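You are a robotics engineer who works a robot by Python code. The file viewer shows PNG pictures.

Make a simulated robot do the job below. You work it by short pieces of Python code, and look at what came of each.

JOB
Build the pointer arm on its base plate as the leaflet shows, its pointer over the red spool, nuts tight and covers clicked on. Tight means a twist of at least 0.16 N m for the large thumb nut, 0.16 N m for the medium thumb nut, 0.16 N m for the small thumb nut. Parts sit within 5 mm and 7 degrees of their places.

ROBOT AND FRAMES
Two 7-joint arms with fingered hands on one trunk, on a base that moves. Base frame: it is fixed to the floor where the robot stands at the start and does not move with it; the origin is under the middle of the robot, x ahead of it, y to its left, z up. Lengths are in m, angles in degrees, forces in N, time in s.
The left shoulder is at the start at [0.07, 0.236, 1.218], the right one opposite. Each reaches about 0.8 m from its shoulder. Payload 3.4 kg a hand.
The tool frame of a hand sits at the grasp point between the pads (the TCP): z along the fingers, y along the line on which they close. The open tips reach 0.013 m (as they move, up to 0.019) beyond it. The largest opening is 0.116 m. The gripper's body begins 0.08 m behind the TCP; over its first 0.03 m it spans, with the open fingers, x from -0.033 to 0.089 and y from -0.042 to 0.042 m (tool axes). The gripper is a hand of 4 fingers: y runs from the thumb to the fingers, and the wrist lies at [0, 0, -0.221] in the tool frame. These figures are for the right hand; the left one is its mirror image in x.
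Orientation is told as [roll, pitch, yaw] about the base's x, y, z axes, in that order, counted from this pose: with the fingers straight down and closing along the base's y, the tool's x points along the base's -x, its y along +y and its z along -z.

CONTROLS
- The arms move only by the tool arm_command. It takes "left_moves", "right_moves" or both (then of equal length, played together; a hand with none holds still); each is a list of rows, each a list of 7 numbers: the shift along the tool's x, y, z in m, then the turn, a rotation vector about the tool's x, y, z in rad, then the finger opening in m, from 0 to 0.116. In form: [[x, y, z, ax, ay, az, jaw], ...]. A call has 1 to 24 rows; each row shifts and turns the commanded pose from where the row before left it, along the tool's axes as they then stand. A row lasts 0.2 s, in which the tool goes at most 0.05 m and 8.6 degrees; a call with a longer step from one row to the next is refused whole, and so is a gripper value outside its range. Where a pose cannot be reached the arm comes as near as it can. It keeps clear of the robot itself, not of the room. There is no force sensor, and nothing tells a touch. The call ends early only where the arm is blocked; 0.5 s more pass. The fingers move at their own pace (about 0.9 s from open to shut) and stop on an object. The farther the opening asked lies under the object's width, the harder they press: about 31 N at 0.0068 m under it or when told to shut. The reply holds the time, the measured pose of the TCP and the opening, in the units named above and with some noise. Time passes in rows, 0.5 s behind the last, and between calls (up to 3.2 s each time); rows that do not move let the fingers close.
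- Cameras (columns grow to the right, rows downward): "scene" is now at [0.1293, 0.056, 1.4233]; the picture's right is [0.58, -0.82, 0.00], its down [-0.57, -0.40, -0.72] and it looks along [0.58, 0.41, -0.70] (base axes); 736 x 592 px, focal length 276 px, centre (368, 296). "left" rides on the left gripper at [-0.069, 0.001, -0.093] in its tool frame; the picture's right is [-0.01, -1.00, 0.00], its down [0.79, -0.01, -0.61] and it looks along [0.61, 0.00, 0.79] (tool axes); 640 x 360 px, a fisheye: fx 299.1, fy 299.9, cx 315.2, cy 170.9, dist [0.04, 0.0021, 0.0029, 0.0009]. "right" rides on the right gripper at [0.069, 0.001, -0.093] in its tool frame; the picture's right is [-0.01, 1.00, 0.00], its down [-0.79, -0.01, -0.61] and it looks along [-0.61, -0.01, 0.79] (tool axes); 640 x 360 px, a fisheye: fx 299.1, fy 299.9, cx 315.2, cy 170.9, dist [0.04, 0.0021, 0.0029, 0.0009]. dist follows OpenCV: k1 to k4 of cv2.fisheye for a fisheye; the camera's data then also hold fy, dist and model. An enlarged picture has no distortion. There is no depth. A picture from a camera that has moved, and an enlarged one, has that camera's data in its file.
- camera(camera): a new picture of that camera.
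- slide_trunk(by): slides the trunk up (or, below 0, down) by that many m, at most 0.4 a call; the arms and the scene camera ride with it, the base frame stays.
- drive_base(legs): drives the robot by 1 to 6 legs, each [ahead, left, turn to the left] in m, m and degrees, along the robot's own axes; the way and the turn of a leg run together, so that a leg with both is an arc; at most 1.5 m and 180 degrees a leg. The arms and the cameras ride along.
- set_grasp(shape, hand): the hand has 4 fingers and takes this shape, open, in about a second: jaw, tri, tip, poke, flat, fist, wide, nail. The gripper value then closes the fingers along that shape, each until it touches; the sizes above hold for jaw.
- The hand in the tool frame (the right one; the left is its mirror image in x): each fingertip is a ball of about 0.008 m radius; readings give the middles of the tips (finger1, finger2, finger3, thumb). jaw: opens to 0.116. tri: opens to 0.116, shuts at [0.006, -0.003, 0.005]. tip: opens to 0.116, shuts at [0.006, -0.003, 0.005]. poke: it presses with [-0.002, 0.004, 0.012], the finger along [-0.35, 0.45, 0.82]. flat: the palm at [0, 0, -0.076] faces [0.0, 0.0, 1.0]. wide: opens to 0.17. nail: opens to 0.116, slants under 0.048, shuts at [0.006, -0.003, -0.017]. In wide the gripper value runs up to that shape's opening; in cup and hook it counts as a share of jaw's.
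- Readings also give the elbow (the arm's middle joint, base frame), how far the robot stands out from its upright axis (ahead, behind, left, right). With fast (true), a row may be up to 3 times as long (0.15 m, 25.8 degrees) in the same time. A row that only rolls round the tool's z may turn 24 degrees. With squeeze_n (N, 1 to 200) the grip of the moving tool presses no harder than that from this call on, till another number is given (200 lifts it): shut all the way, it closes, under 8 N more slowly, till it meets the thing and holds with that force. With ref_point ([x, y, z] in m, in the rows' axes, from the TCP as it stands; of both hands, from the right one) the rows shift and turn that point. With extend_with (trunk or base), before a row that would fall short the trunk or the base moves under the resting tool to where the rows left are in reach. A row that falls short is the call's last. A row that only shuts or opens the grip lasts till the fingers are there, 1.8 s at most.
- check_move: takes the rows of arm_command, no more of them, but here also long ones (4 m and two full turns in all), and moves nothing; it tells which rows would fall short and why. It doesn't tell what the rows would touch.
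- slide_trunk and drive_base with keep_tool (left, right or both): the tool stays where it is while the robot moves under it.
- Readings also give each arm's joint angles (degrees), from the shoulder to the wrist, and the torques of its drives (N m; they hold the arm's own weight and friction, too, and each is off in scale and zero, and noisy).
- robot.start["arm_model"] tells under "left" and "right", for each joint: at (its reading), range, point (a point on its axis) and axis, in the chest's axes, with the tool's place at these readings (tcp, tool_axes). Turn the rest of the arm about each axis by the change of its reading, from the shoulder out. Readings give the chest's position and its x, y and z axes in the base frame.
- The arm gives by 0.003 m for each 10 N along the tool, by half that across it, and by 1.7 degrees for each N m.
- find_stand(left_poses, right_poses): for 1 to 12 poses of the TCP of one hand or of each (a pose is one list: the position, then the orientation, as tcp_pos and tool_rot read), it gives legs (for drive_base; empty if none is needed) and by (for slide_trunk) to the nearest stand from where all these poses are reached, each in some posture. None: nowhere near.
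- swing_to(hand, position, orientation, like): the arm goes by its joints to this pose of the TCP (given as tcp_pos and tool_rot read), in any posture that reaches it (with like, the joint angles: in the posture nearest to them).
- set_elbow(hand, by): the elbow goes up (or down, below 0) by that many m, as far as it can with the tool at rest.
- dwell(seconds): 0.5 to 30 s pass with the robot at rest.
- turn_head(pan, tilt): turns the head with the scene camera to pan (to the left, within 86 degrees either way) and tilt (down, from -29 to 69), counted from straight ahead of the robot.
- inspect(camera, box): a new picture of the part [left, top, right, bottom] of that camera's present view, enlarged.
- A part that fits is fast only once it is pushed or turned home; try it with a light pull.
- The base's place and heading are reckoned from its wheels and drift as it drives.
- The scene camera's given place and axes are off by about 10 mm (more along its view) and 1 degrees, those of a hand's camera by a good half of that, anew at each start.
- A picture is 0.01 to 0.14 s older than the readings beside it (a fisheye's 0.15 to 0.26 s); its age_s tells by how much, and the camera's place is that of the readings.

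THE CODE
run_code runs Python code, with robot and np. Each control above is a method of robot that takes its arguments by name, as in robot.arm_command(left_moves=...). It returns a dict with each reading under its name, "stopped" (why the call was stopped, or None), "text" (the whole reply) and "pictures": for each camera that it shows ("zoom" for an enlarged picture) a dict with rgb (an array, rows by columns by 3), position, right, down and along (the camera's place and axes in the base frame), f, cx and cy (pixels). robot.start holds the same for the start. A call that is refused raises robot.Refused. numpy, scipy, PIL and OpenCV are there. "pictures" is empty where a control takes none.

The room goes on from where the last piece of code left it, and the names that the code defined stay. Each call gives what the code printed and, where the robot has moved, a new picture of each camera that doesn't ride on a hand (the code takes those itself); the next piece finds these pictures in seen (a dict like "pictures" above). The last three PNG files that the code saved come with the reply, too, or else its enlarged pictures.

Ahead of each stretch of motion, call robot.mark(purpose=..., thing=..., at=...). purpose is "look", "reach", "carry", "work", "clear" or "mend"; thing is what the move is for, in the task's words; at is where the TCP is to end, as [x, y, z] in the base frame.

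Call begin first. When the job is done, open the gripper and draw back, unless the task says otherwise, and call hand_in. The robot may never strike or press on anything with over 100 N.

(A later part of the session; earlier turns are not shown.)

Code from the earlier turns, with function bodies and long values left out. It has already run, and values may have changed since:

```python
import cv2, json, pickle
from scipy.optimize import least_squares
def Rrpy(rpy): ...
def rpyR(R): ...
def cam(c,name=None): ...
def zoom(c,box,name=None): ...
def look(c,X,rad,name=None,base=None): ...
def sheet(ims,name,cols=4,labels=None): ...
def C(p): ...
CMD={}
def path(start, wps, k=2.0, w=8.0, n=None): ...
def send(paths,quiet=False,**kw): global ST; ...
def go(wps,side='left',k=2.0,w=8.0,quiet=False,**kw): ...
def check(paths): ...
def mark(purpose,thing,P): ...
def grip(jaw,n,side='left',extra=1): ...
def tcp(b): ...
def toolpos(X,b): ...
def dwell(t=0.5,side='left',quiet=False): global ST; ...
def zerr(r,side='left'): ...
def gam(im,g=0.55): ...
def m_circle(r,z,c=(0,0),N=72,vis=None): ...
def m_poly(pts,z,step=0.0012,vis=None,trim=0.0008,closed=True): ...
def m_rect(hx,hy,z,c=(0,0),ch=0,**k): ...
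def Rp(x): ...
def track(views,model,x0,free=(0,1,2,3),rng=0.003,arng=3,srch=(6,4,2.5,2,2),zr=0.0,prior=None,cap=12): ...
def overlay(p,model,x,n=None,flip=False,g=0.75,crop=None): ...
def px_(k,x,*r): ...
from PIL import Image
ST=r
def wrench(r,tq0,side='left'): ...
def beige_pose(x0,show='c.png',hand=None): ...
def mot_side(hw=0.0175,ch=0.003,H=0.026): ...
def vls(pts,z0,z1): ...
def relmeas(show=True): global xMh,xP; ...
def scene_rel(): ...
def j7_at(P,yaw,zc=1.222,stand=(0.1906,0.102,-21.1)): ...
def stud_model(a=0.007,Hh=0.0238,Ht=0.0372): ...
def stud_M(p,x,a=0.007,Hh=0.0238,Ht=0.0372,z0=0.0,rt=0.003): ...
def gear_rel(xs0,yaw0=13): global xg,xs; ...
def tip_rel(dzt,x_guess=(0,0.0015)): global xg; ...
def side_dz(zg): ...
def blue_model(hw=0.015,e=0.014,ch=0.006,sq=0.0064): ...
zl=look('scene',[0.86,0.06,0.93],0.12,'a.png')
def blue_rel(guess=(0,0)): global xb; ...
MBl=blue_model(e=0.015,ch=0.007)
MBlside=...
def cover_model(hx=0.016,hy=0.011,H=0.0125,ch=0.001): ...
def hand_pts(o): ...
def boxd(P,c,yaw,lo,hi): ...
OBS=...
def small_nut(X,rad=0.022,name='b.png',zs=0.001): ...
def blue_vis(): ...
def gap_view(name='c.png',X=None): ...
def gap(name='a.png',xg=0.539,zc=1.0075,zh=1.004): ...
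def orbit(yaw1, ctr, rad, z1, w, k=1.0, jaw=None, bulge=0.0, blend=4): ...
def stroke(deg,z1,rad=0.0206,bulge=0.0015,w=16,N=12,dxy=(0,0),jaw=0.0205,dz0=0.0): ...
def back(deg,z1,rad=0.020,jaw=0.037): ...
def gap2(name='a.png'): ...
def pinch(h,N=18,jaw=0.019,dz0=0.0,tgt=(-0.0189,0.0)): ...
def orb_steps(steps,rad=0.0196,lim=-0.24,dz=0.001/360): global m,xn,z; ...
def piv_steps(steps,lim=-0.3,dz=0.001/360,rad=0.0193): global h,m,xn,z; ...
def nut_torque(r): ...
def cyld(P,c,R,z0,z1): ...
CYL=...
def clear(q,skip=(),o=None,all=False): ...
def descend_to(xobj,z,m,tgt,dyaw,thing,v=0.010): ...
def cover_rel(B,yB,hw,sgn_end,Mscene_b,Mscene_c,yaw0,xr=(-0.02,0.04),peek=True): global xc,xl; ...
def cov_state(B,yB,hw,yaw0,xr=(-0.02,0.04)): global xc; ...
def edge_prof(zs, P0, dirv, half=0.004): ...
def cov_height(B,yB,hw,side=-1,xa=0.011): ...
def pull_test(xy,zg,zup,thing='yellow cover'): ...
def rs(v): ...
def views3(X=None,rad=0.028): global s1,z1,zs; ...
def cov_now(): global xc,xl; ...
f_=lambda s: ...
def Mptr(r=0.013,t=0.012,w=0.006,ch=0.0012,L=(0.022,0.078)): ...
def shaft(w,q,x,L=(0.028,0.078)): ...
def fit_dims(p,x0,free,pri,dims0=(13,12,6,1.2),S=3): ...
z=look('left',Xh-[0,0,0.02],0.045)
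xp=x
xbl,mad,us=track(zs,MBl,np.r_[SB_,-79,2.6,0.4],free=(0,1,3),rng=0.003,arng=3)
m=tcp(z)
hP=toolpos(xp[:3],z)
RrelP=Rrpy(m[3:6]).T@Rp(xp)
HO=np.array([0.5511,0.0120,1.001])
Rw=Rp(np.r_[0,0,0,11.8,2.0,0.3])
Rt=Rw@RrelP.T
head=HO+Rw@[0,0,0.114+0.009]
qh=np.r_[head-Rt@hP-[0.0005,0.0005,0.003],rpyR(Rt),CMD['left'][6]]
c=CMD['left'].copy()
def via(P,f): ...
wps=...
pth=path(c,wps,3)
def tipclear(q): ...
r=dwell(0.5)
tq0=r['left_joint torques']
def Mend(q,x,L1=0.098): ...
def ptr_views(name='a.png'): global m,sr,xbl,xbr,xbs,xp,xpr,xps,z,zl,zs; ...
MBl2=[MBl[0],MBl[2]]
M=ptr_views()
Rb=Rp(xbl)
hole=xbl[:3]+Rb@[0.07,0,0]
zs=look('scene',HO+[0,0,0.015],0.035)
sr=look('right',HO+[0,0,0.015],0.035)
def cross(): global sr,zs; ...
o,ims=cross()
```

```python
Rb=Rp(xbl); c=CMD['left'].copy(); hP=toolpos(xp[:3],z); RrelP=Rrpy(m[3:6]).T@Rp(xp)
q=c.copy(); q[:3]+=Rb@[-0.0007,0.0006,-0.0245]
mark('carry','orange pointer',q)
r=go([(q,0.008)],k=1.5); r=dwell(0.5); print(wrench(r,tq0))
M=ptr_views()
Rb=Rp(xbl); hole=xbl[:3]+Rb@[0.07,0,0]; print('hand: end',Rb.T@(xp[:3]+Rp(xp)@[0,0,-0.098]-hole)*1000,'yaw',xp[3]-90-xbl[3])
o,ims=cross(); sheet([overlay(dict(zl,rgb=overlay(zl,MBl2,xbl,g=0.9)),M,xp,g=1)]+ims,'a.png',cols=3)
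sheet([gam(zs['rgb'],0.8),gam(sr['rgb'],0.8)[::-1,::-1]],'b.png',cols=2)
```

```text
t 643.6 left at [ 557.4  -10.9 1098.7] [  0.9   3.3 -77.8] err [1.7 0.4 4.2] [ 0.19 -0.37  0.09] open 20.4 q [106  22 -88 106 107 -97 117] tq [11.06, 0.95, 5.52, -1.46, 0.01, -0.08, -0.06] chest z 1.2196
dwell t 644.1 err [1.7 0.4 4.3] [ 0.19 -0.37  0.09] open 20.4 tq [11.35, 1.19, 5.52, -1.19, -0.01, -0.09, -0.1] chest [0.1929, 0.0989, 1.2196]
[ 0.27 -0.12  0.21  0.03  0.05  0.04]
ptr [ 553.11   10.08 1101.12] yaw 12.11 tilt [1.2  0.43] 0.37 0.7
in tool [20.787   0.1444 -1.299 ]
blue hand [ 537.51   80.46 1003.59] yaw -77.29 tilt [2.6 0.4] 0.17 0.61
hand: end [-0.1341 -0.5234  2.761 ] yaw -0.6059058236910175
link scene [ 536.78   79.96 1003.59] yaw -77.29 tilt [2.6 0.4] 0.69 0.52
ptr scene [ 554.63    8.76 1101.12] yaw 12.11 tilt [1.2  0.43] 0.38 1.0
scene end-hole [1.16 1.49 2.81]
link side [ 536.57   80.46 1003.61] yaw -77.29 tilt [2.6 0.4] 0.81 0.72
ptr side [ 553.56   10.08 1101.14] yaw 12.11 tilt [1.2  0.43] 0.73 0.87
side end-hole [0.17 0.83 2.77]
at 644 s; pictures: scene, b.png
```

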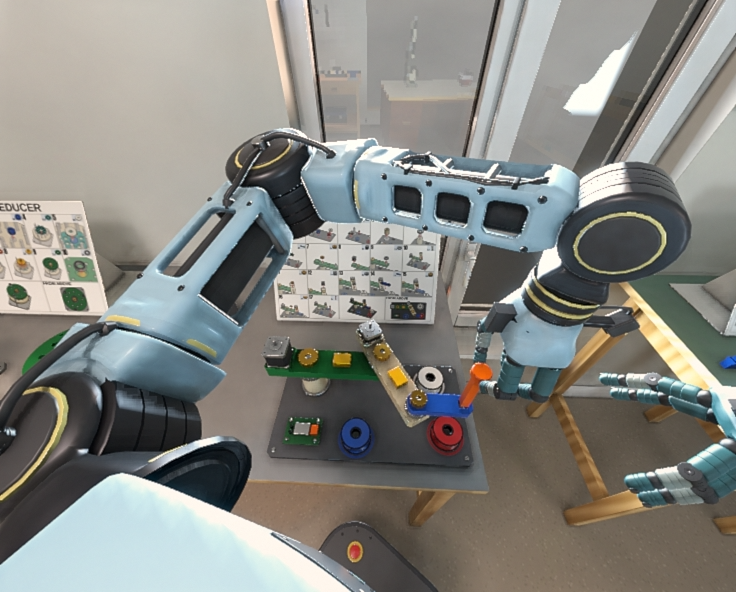

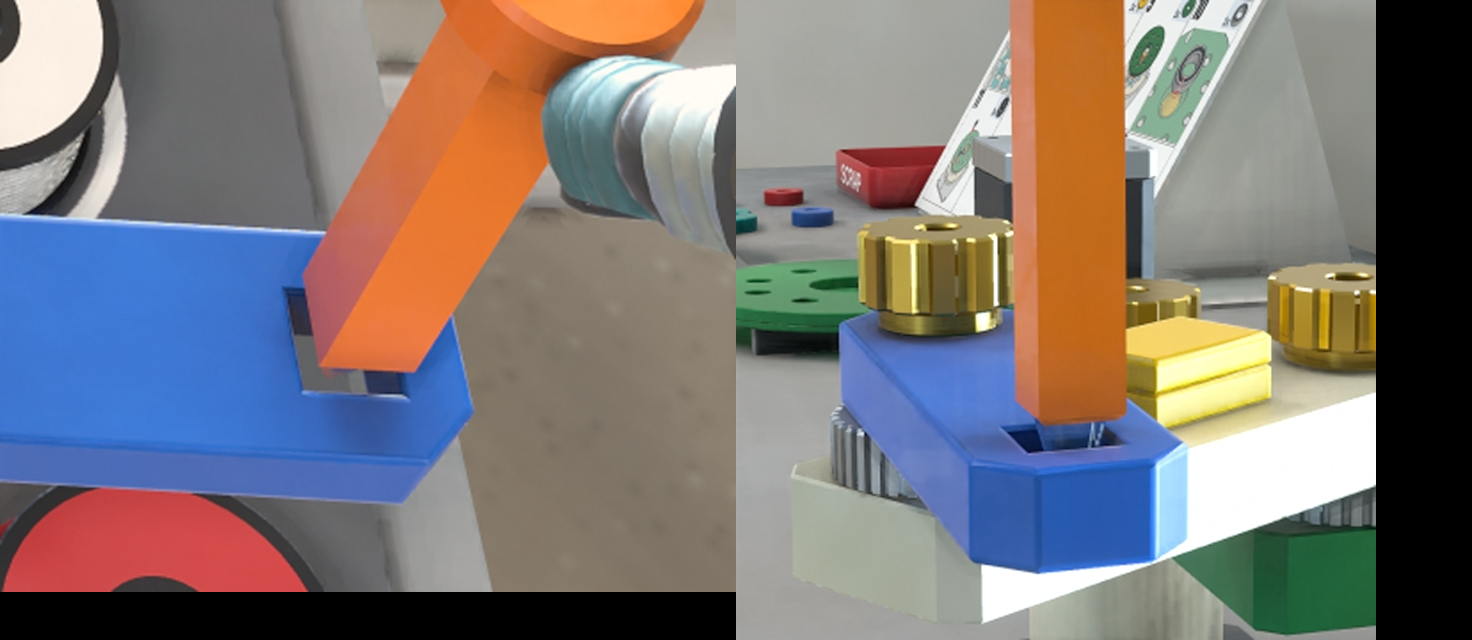

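```python
c=CMD['left'].copy(); e0=zerr(ST)
q=c.copy(); q[:3]+=Rb@[-0.0002,-0.0005,-0.011]
mark('carry','orange pointer',q)
r=go([(q,0.004)],k=1.5); print(wrench(r,tq0),'dz',(zerr(r)-e0)*1000)
zs=look('scene',HO+[0,0,0.015],0.035); sr=look('right',HO+[0,0,0.005],0.035)
sheet([gam(zs['rgb'],0.8),gam(sr['rgb'],0.8)[::-1,::-1]],'b.png',cols=2)
```

```text
t 645.4 left at [ 556.2   -8.7 1088. ] [  0.9   3.3 -77.8] err [1.1 2.  4.5] [ 0.19 -0.37  0.09] open 19.9 q [105  22 -89 107 106 -95 118] tq [10.74, 1.22, 5.48, -1.25, -0.11, 0.0, -0.05] chest z 1.2222
[ 0.02  0.34  1.05  0.03  0.05 -0.01] dz 0.18083719400951992
at 645 s; pictures: scene, b.png
```

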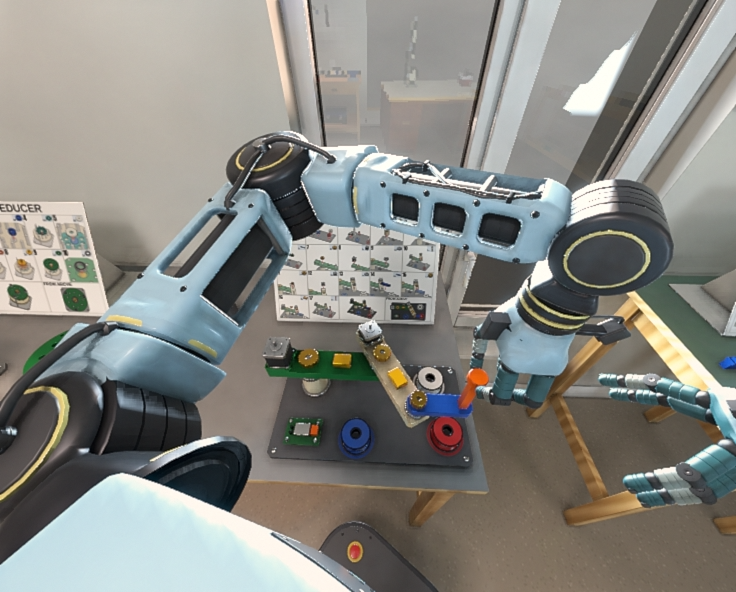

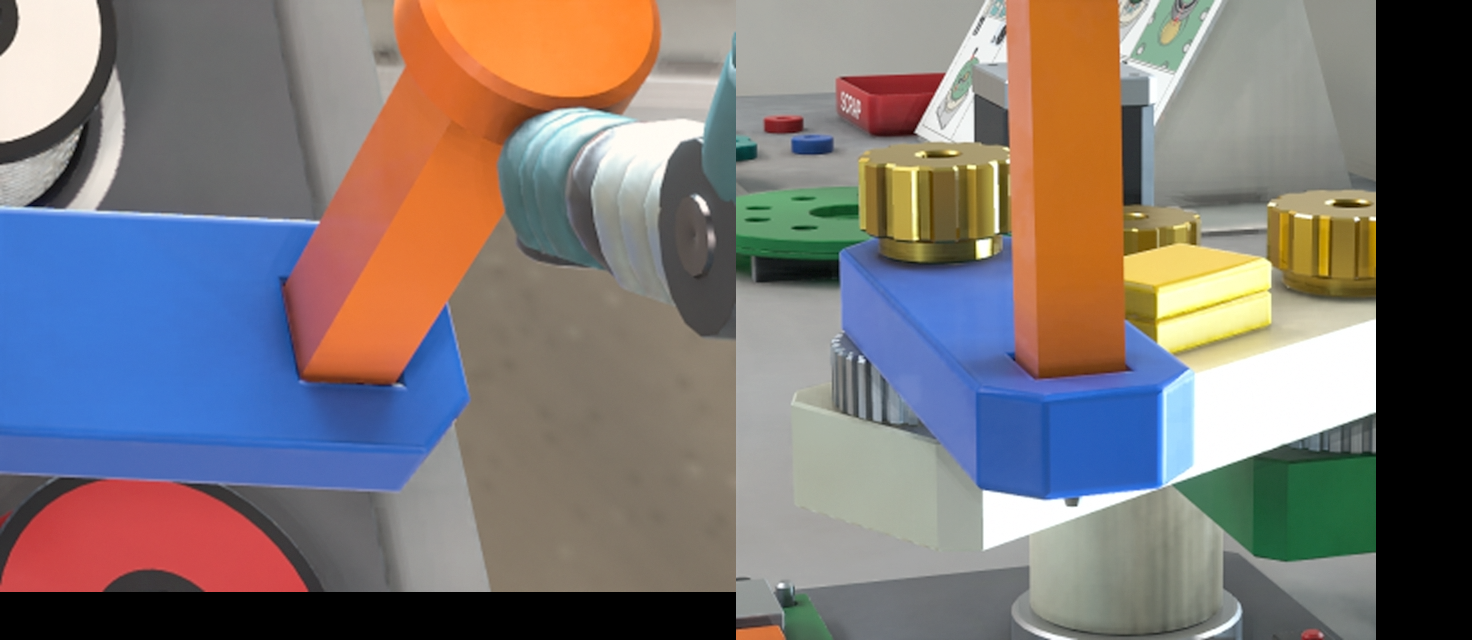

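```python
M=ptr_views(); Rb=Rp(xbl); hole=xbl[:3]+Rb@[0.07,0,0]; print('hole hand',hole*1000)
RS=np.array([0.5518,0.0136,0.8895])
zh=look('left',RS,0.04); zs=look('scene',RS,0.04); sr=look('right',RS+[0,0,0.0],0.04)
ims=[]
for p,nm in ((zh,'hand'),(zs,'scene'),(sr,'side')):
    best=None
    for r_ in np.arange(0.022,0.0281,0.001):
        Ms=[m_circle(r_,-0.0003),m_circle(0.0075,0)]
        x,mad,us=track(p,Ms,np.r_[RS,0,0,0],free=(0,1),rng=0.003,arng=0)
        if best is None or mad/us**2<best[0]: best=(mad/us**2,r_,x,Ms)
    print(nm,best[1],np.round(best[2][:3]*1000,1)); ims.append(overlay(p,best[3],best[2],g=0.8,flip=nm=='side'))
sheet(ims,'c.png',cols=3)
```

```text
ptr [ 552.52   11.33 1091.11] yaw 11.97 tilt [1.36 0.76] 0.41 0.74
in tool [20.8502  0.2552 -1.0692]
blue hand [ 538.14   80.24 1001.74] yaw -76.63 tilt [2.6 0.4] 0.24 0.64
hole hand [554.3118  12.211  998.5361]
hand 0.025 [553.7  13.7 889.5]
scene 0.025 [552.8  13.5 889.5]
side 0.025 [551.9  13.8 889.5]
at 645 s; pictures: none, as the robot has not moved
```

View /workdir/runs/start0/c.png

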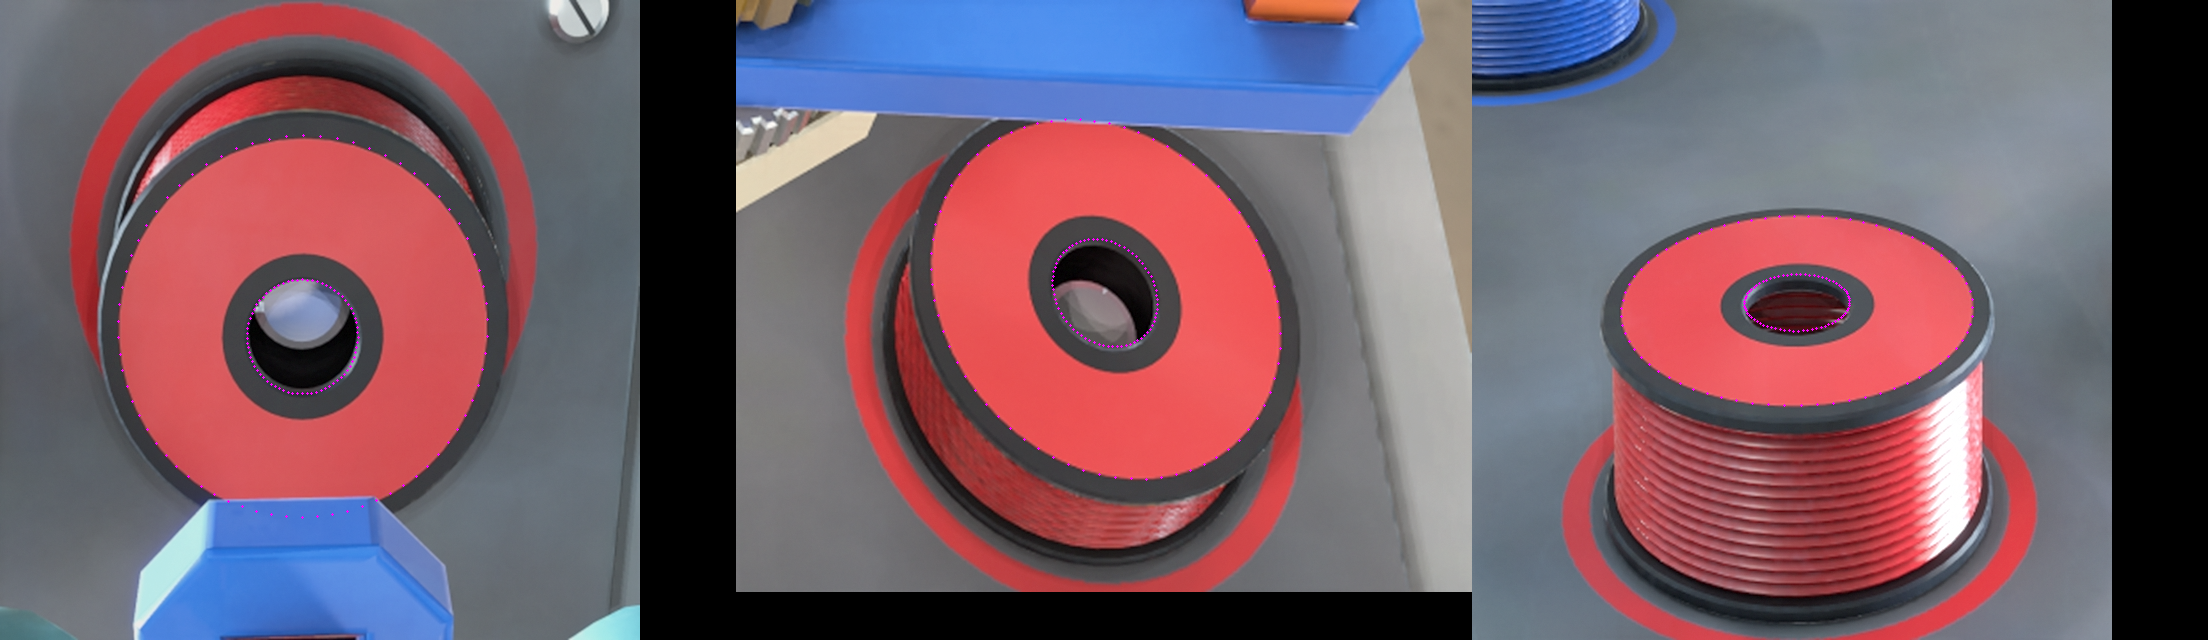

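```python
c=CMD['left'].copy(); e0=zerr(ST)
q=c.copy(); q[:3]+=[0.0008,0.0015,-0.0745]
q1=c+(q-c)*0.85
mark('carry','orange pointer',q)
r=go([(q1,0.011),(q,0.006)],k=2); r=dwell(0.5); print(wrench(r,tq0),'dz',(zerr(r)-e0)*1000)
zs=look('scene',HO+[0,0,0.005],0.035); sr=look('right',HO+[0,0,0.005],0.035); sr2=look('right',RS+[0,0,0.01],0.035); z=look('left',HO+[0,0,0.0],0.045)
sheet([gam(zs['rgb'],0.8),gam(sr['rgb'],0.8)[::-1,::-1],gam(z['rgb'],0.9),gam(sr2['rgb'],0.8)[::-1,::-1]],'b.png',cols=2)
```

```text
t 647.8 left at [ 555.3   -9.9 1012.8] [  0.8   3.5 -77.9] err [-0.6 -0.7  3.8] [ 0.09 -0.17 -0.01] open 19.8 q [ 98  23 -95 110  97 -89 119] tq [11.12, 0.33, 5.81, -0.81, -0.11, 0.03, -0.1] chest z 1.2222
dwell t 648.3 err [-0.6 -0.8  3.6] [ 0.09 -0.37 -0.11] open 19.8 tq [11.26, 0.8, 5.58, -0.63, -0.01, -0.06, -0.06] chest [0.1916, 0.0987, 1.2222]
[ 0.99 -0.09  0.16  0.04  0.14  0.02] dz -0.9000000000001229
at 648 s; pictures: scene, b.png
```

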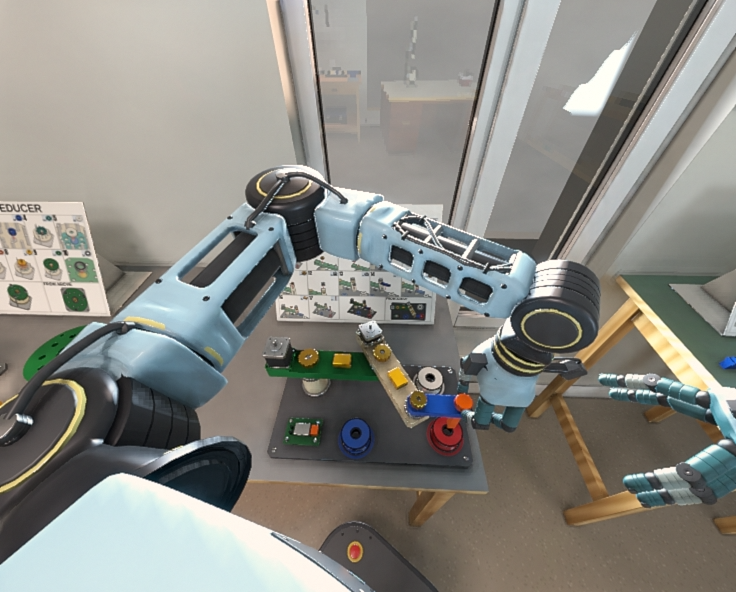

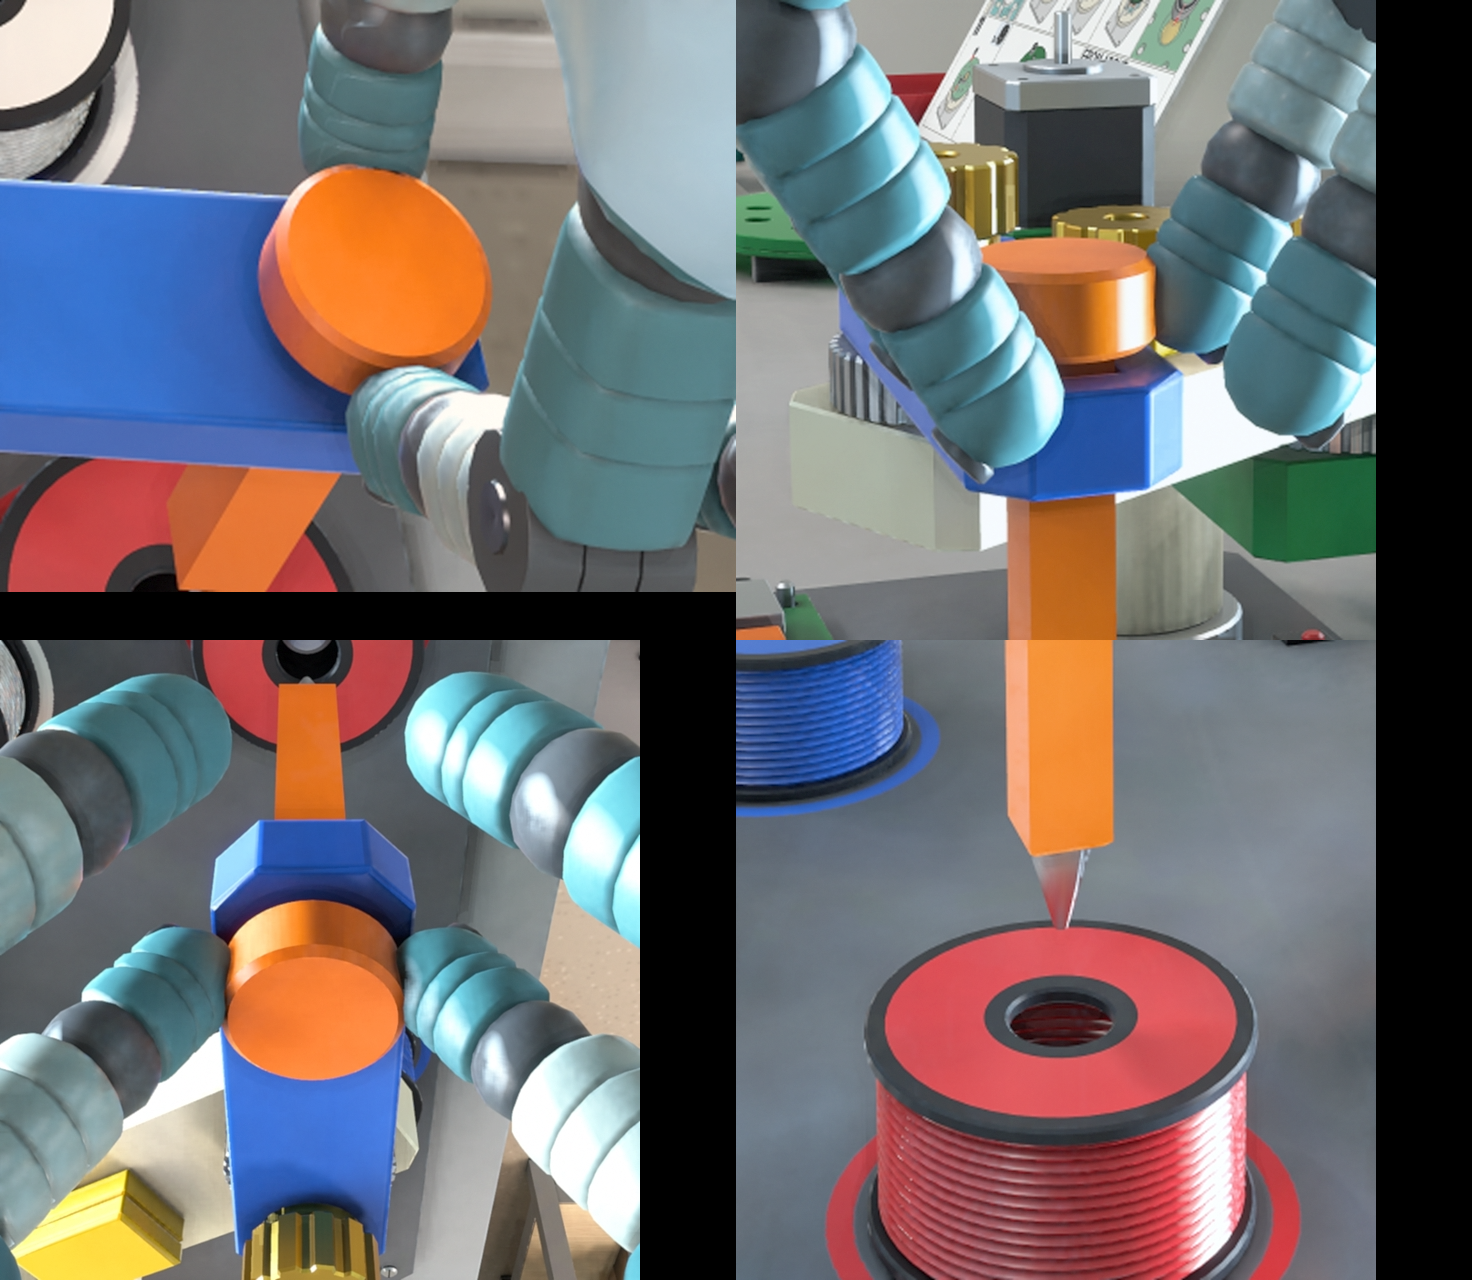

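```python
tq0=ST['left_joint torques']; sr0=sr
c=CMD['left'].copy(); e0=zerr(ST)
q=c.copy(); q[:3]+=[0.0,0.0004,-0.0055]
mark('work','orange pointer',q)
r=go([(q,0.0025)],k=1.2); print(wrench(r,tq0),'dz',(zerr(r)-e0)*1000)
zs=look('scene',HO+[0,0,0.005],0.035); sr=look('right',HO+[0,0,0.005],0.035); sr2=look('right',RS+[0,0,0.01],0.035)
sheet([gam(sr0['rgb'],0.8)[::-1,::-1],gam(sr['rgb'],0.8)[::-1,::-1],gam(zs['rgb'],0.8),gam(sr2['rgb'],0.8)[::-1,::-1]],'b.png',cols=2)
```

```text
t 649.4 left at [ 556.5   -8.  1008.9] [  0.8   3.4 -77.8] err [0.6 0.9 5.4] [ 0.09 -0.27  0.09] open 19.9 q [ 98  23 -96 110  96 -88 119] tq [10.66, -0.06, 5.44, -0.46, 0.02, 0.0, -0.08] chest z 1.2222
[ 0.48  0.33  1.03 -0.02  0.04  0.03] dz 1.8000000000000238
at 649 s; pictures: scene, b.png
```

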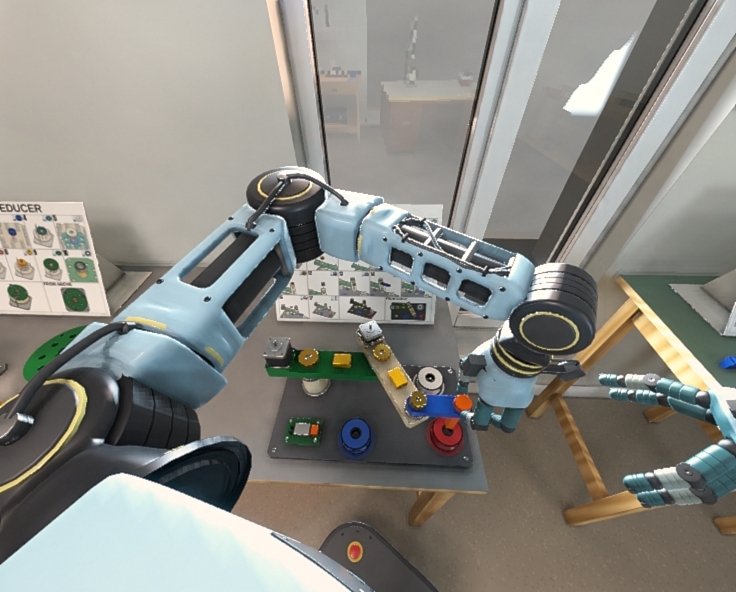

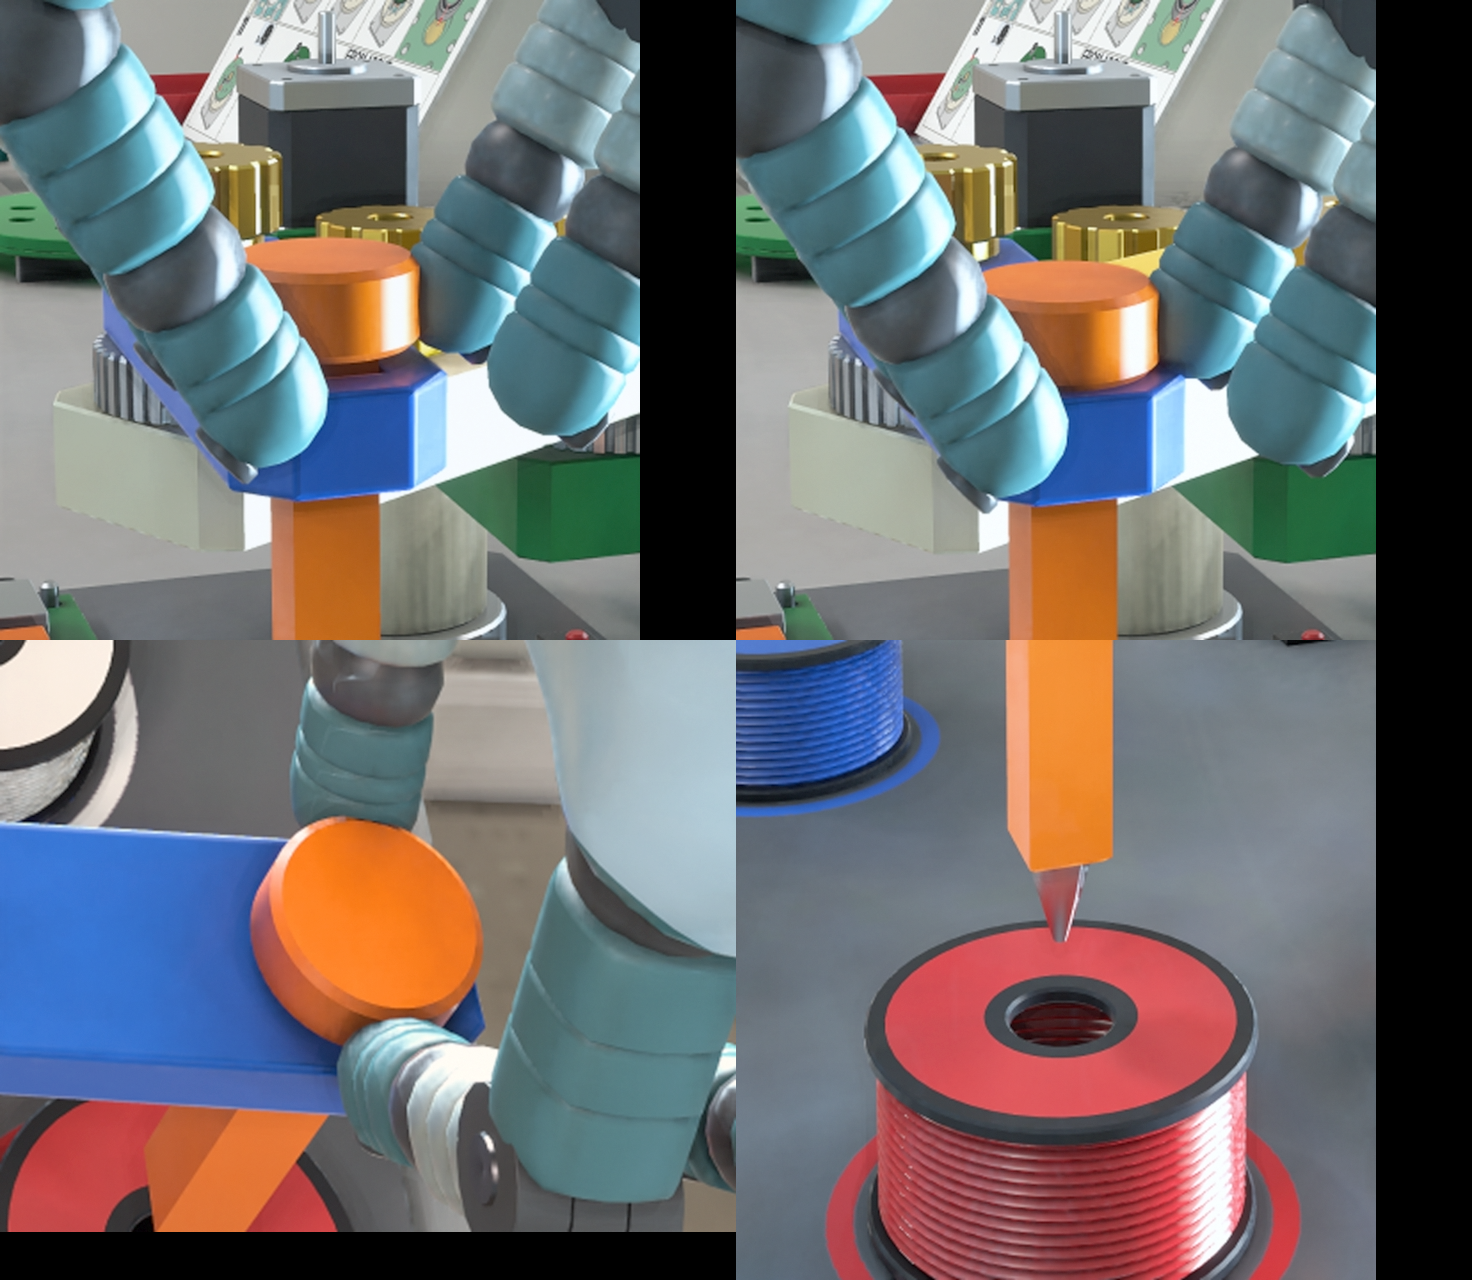

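```python
p1=zoom('scene',[305,292,385,326]); p2=zoom('scene',[378,292,440,326])
sr=look('right',HO+[0.003,-0.01,0.002],0.008)
Image.fromarray(cv2.resize(p1['rgb'],None,fx=2,fy=2,interpolation=cv2.INTER_CUBIC)).save('a.png')
Image.fromarray(cv2.resize(p2['rgb'],None,fx=2,fy=2,interpolation=cv2.INTER_CUBIC)).save('b.png')
Image.fromarray(cv2.resize(gam(sr['rgb'],0.7)[::-1,::-1][160:480,160:480],(960,960),interpolation=cv2.INTER_CUBIC)).save('c.png')
```

```text
at 649 s; pictures: a.png, b.png, c.png
```

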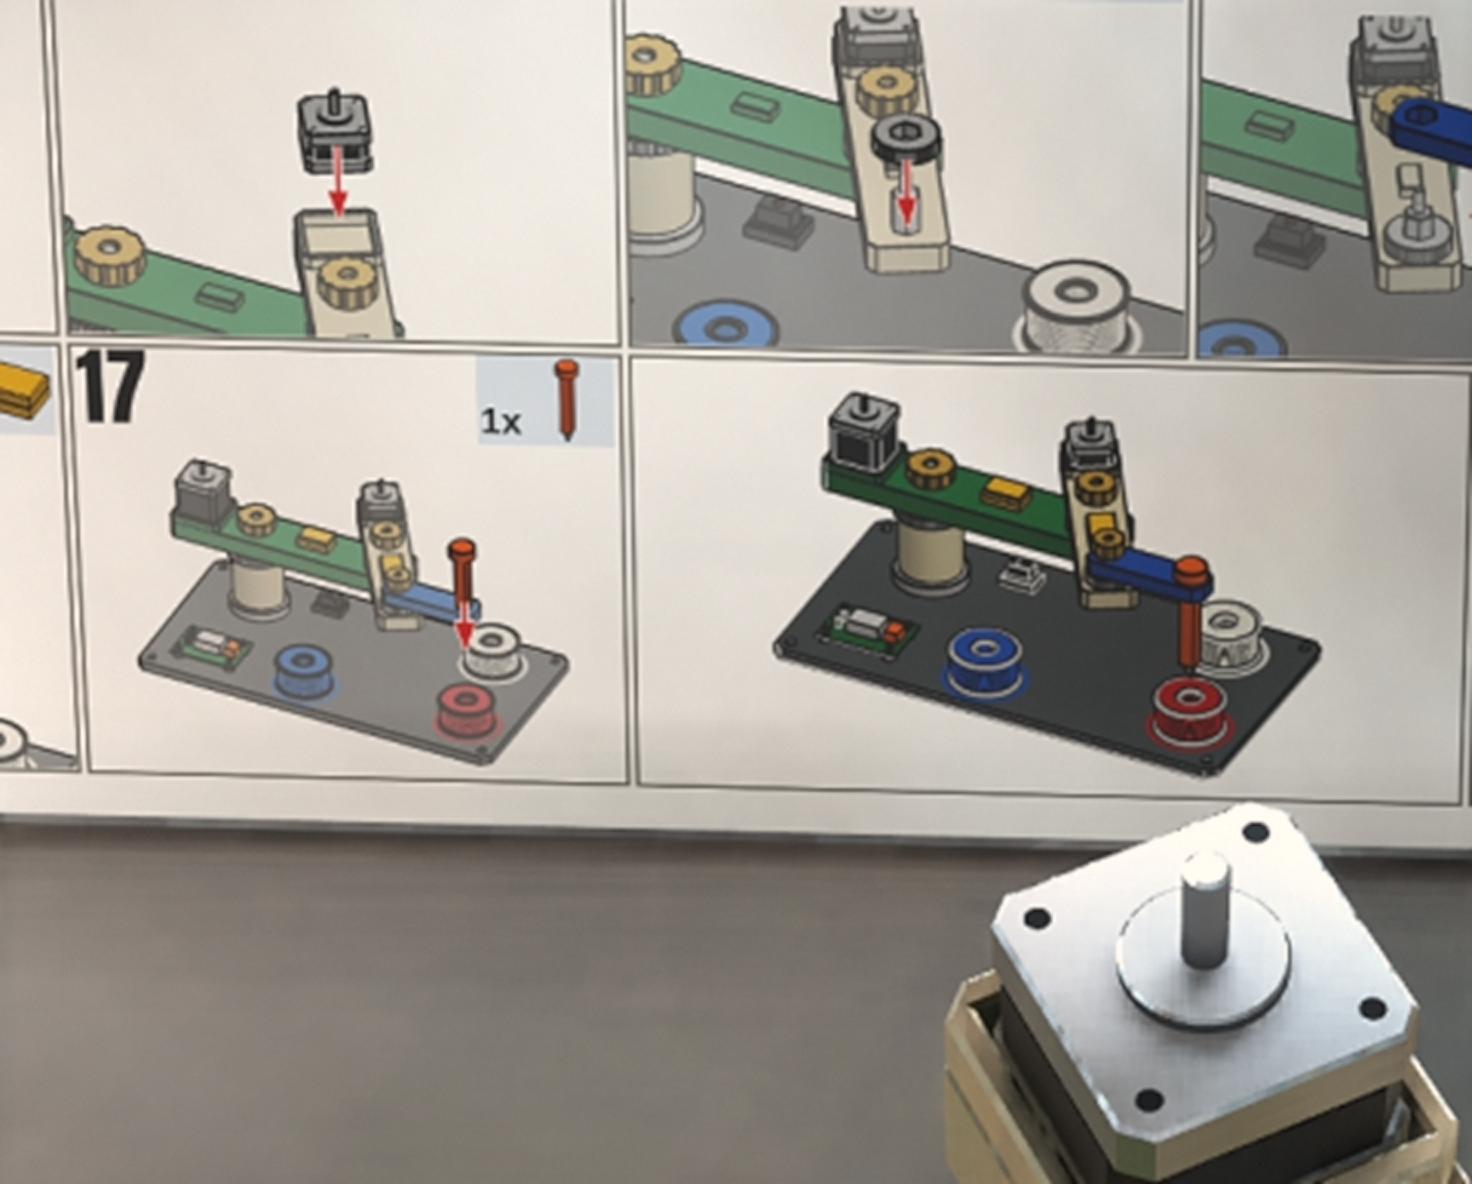

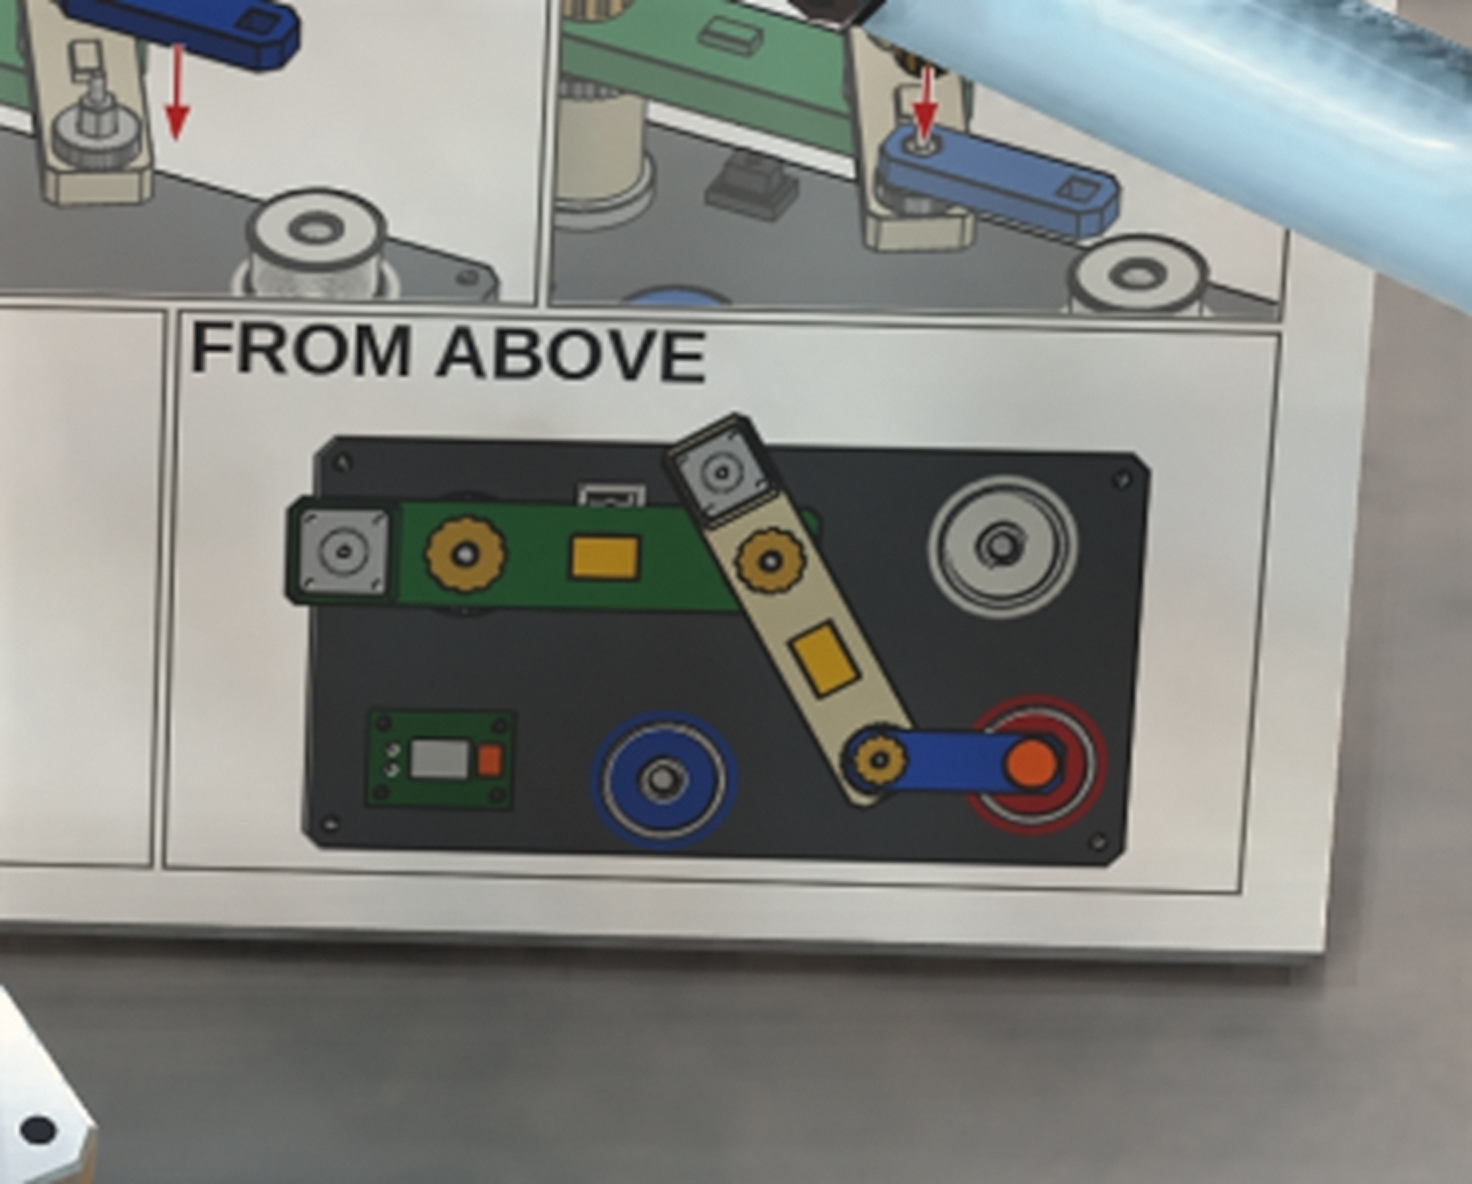

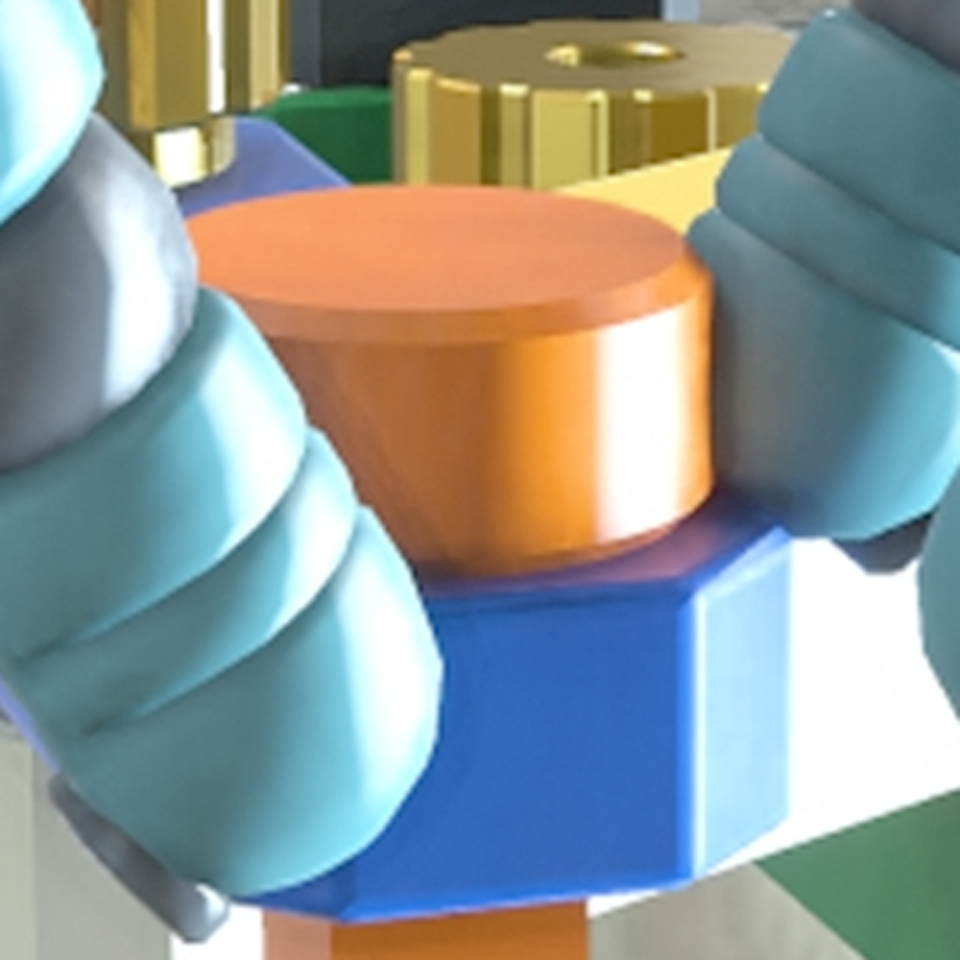

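```python
c=CMD['left'].copy(); mark('clear','orange pointer',c[:3]+[0,0,0.06])
r=grip(0.040,12)
sr=look('right',HO+[0.003,-0.01,0.002],0.008); sr2=look('right',RS+[0,0,0.01],0.035); zs=look('scene',RS+[0,0,0.02],0.035); z=look('left',HO+[0,0,-0.01],0.05)
sheet([cv2.resize(gam(sr['rgb'],0.7)[::-1,::-1][160:480,160:480],(640,640),interpolation=cv2.INTER_CUBIC),gam(sr2['rgb'],0.8)[::-1,::-1],gam(zs['rgb'],0.8),gam(z['rgb'],0.9)],'a.png',cols=2)
```

```text
t 650.3 left at [ 556.4   -8.  1008.7] [  0.8   3.4 -77.8] err [0.5 0.9 5.2] [ 0.09 -0.27  0.09] open 39.3 q [ 98  23 -96 110  96 -88 119] tq [11.41, 0.93, 5.58, -0.5, 0.02, -0.07, -0.02] chest z 1.2222
at 650 s; pictures: scene, a.png
```

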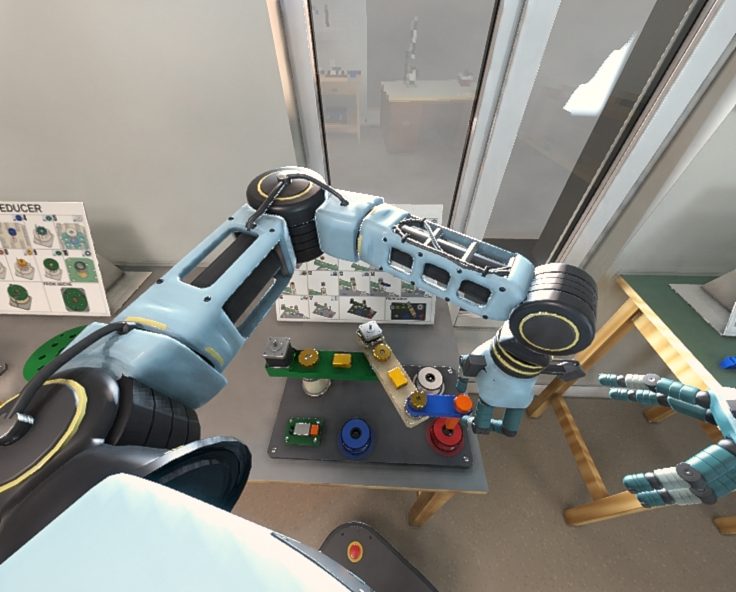

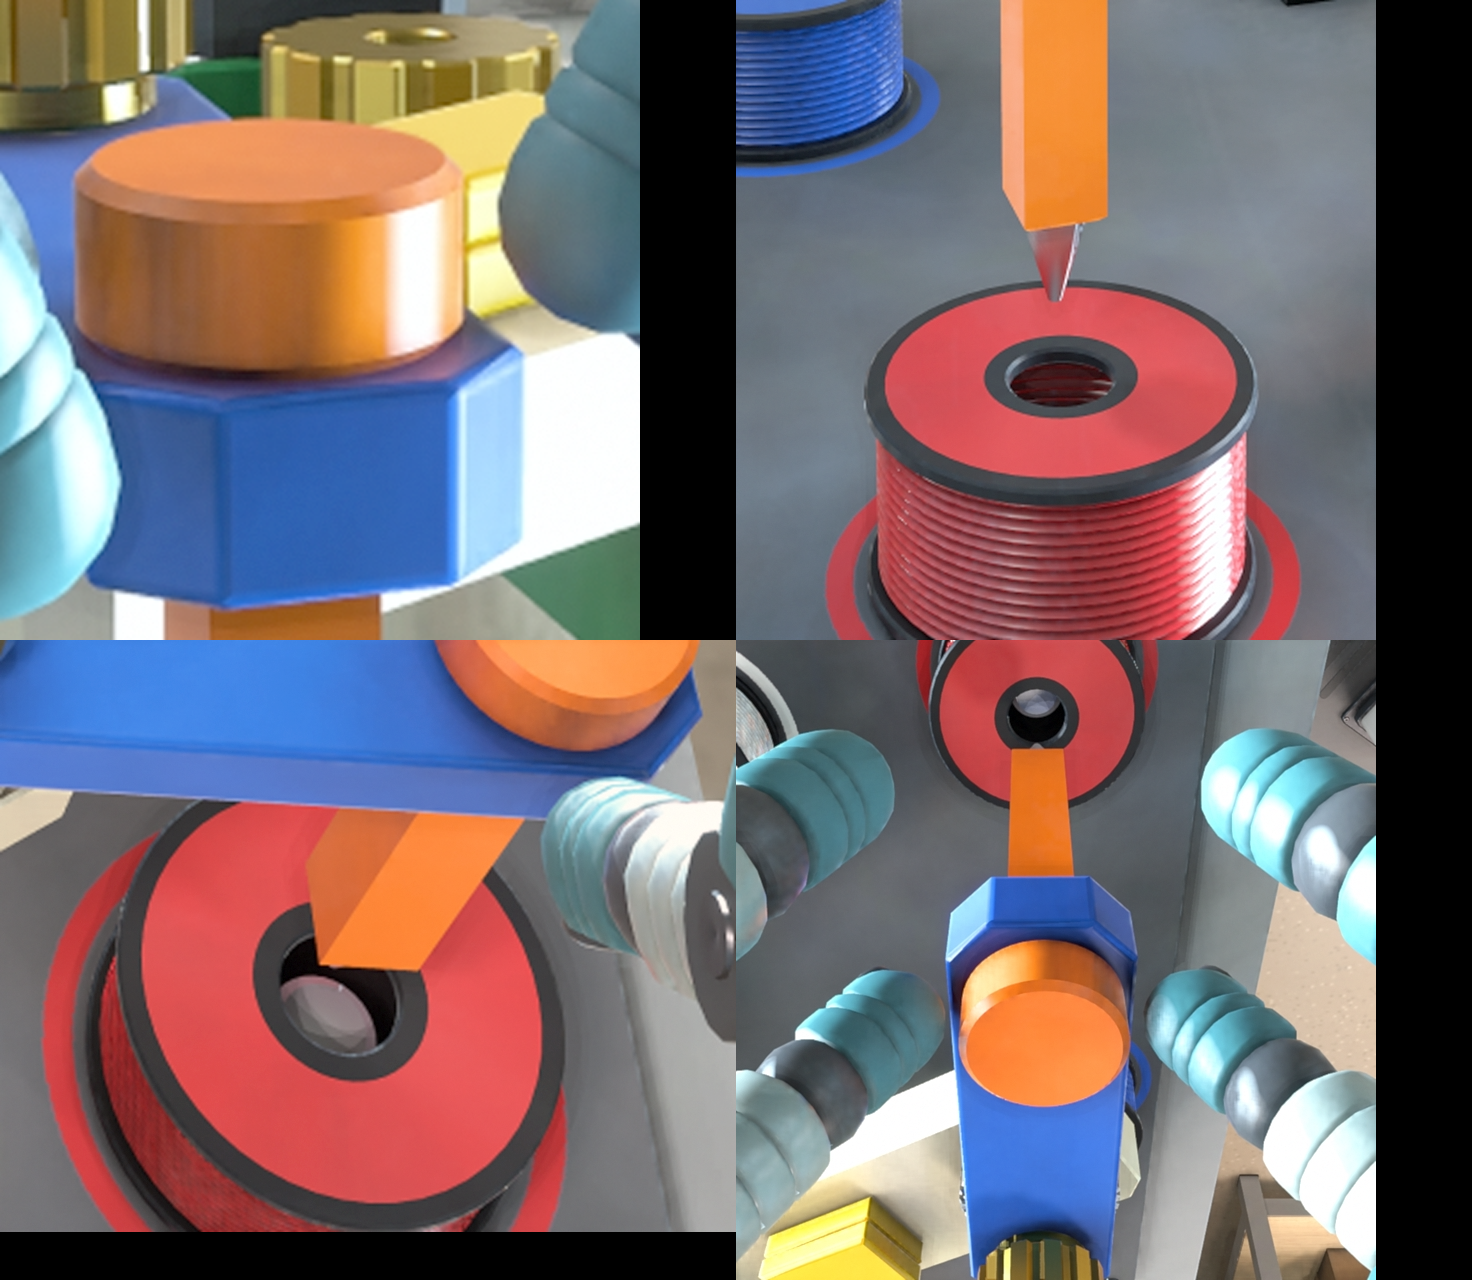

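```python
sr=look('right',HO+[0.002,0,-0.001],0.02); zh=look('left',HO+[0.002,0,-0.02],0.05); zs=look('scene',HO+[0,0.01,-0.03],0.06); sw=look('right',HO+[0,0,-0.05],0.075)
x0=np.r_[0.5531,0.0115,1.012,12.5,2.6,0.4]
MP=lambda p,x:Mptr(t=0.0108)+shaft(0.006,C(p),x,L=(0.045,0.0972))+[m_rect(0.006,0.006,-0.0975,vis='out',step=0.0008)]
xph,mad,us=track(zh,MP(zh,x0),x0,free=range(6),rng=0.003,arng=0,prior=[0.003,0.003,0.003,2,2,2]); px_('ptr hand',xph,mad,us)
xb0=np.r_[0.5378,0.0802,1.0035,-77.3,2.8,0.4]
MBe=[m_poly(np.array([[0.03,-0.015],[0.078,-0.015],[0.085,-0.008],[0.085,0.008],[0.078,0.015],[0.03,0.015]]),-0.0004,closed=False)]+MBlside[1:6]
xbh,mad,us=track(zh,MBe,xb0,free=range(6),rng=0.002,arng=0,prior=[0.003,0.003,0.003,2,1,1]); px_('link hand',xbh,mad,us)
print('hand: head top in link frame',Rp(xbh).T@(xph[:3]-xbh[:3])*1000)
# side view
xb1,mad,us=track(sr,MBlside[:6],xbh,free=(0,2),rng=0,srch=(20,12,8,5,3,2)); px_('link side',xb1,mad,us)
x1=xph.copy(); x1[:3]=xb1[:3]+Rp(xb1)@[0.07,0,0.012]; x1[3:]=xph[3:]
Mh=[m_circle(0.0118,0),m_circle(0.013,-0.0012,vis='out'),m_circle(0.013,-0.0108,vis='out')]
xp1,mad,us=track(sr,Mh,x1,free=(0,2),rng=0,srch=(12,8,5,3,2)); px_('head side',xp1,mad,us); print('side: head top in link frame',Rp(xb1).T@(xp1[:3]-xb1[:3])*1000)
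sheet([overlay(dict(zh,rgb=overlay(zh,MP(zh,x0),xph,g=0.9)),MBe,xbh,g=1),overlay(dict(sr,rgb=overlay(sr,Mh,xp1,g=0.8)),MBlside[:6],xb1,g=1,flip=True)],'a.png',cols=2)
```

```text
ptr hand [ 552.36   11.94 1012.49] yaw 12.63 tilt [ 2.54 -0.2 ] 0.18 0.99
link hand [ 537.1    82.66 1001.39] yaw -77.65 tilt [1.94 0.87] 0.4 0.8
hand: head top in link frame [71.8988 -0.3003 13.7259]
link side [ 536.93   82.66 1001.12] yaw -77.65 tilt [1.94 0.87] 0.64 0.54
head side [ 551.17   13.92 1011.07] yaw 12.63 tilt [ 2.54 -0.2 ] 0.36 0.99
side: head top in link frame [69.7948 -0.8594 12.4901]
at 650 s; pictures: a.png
```

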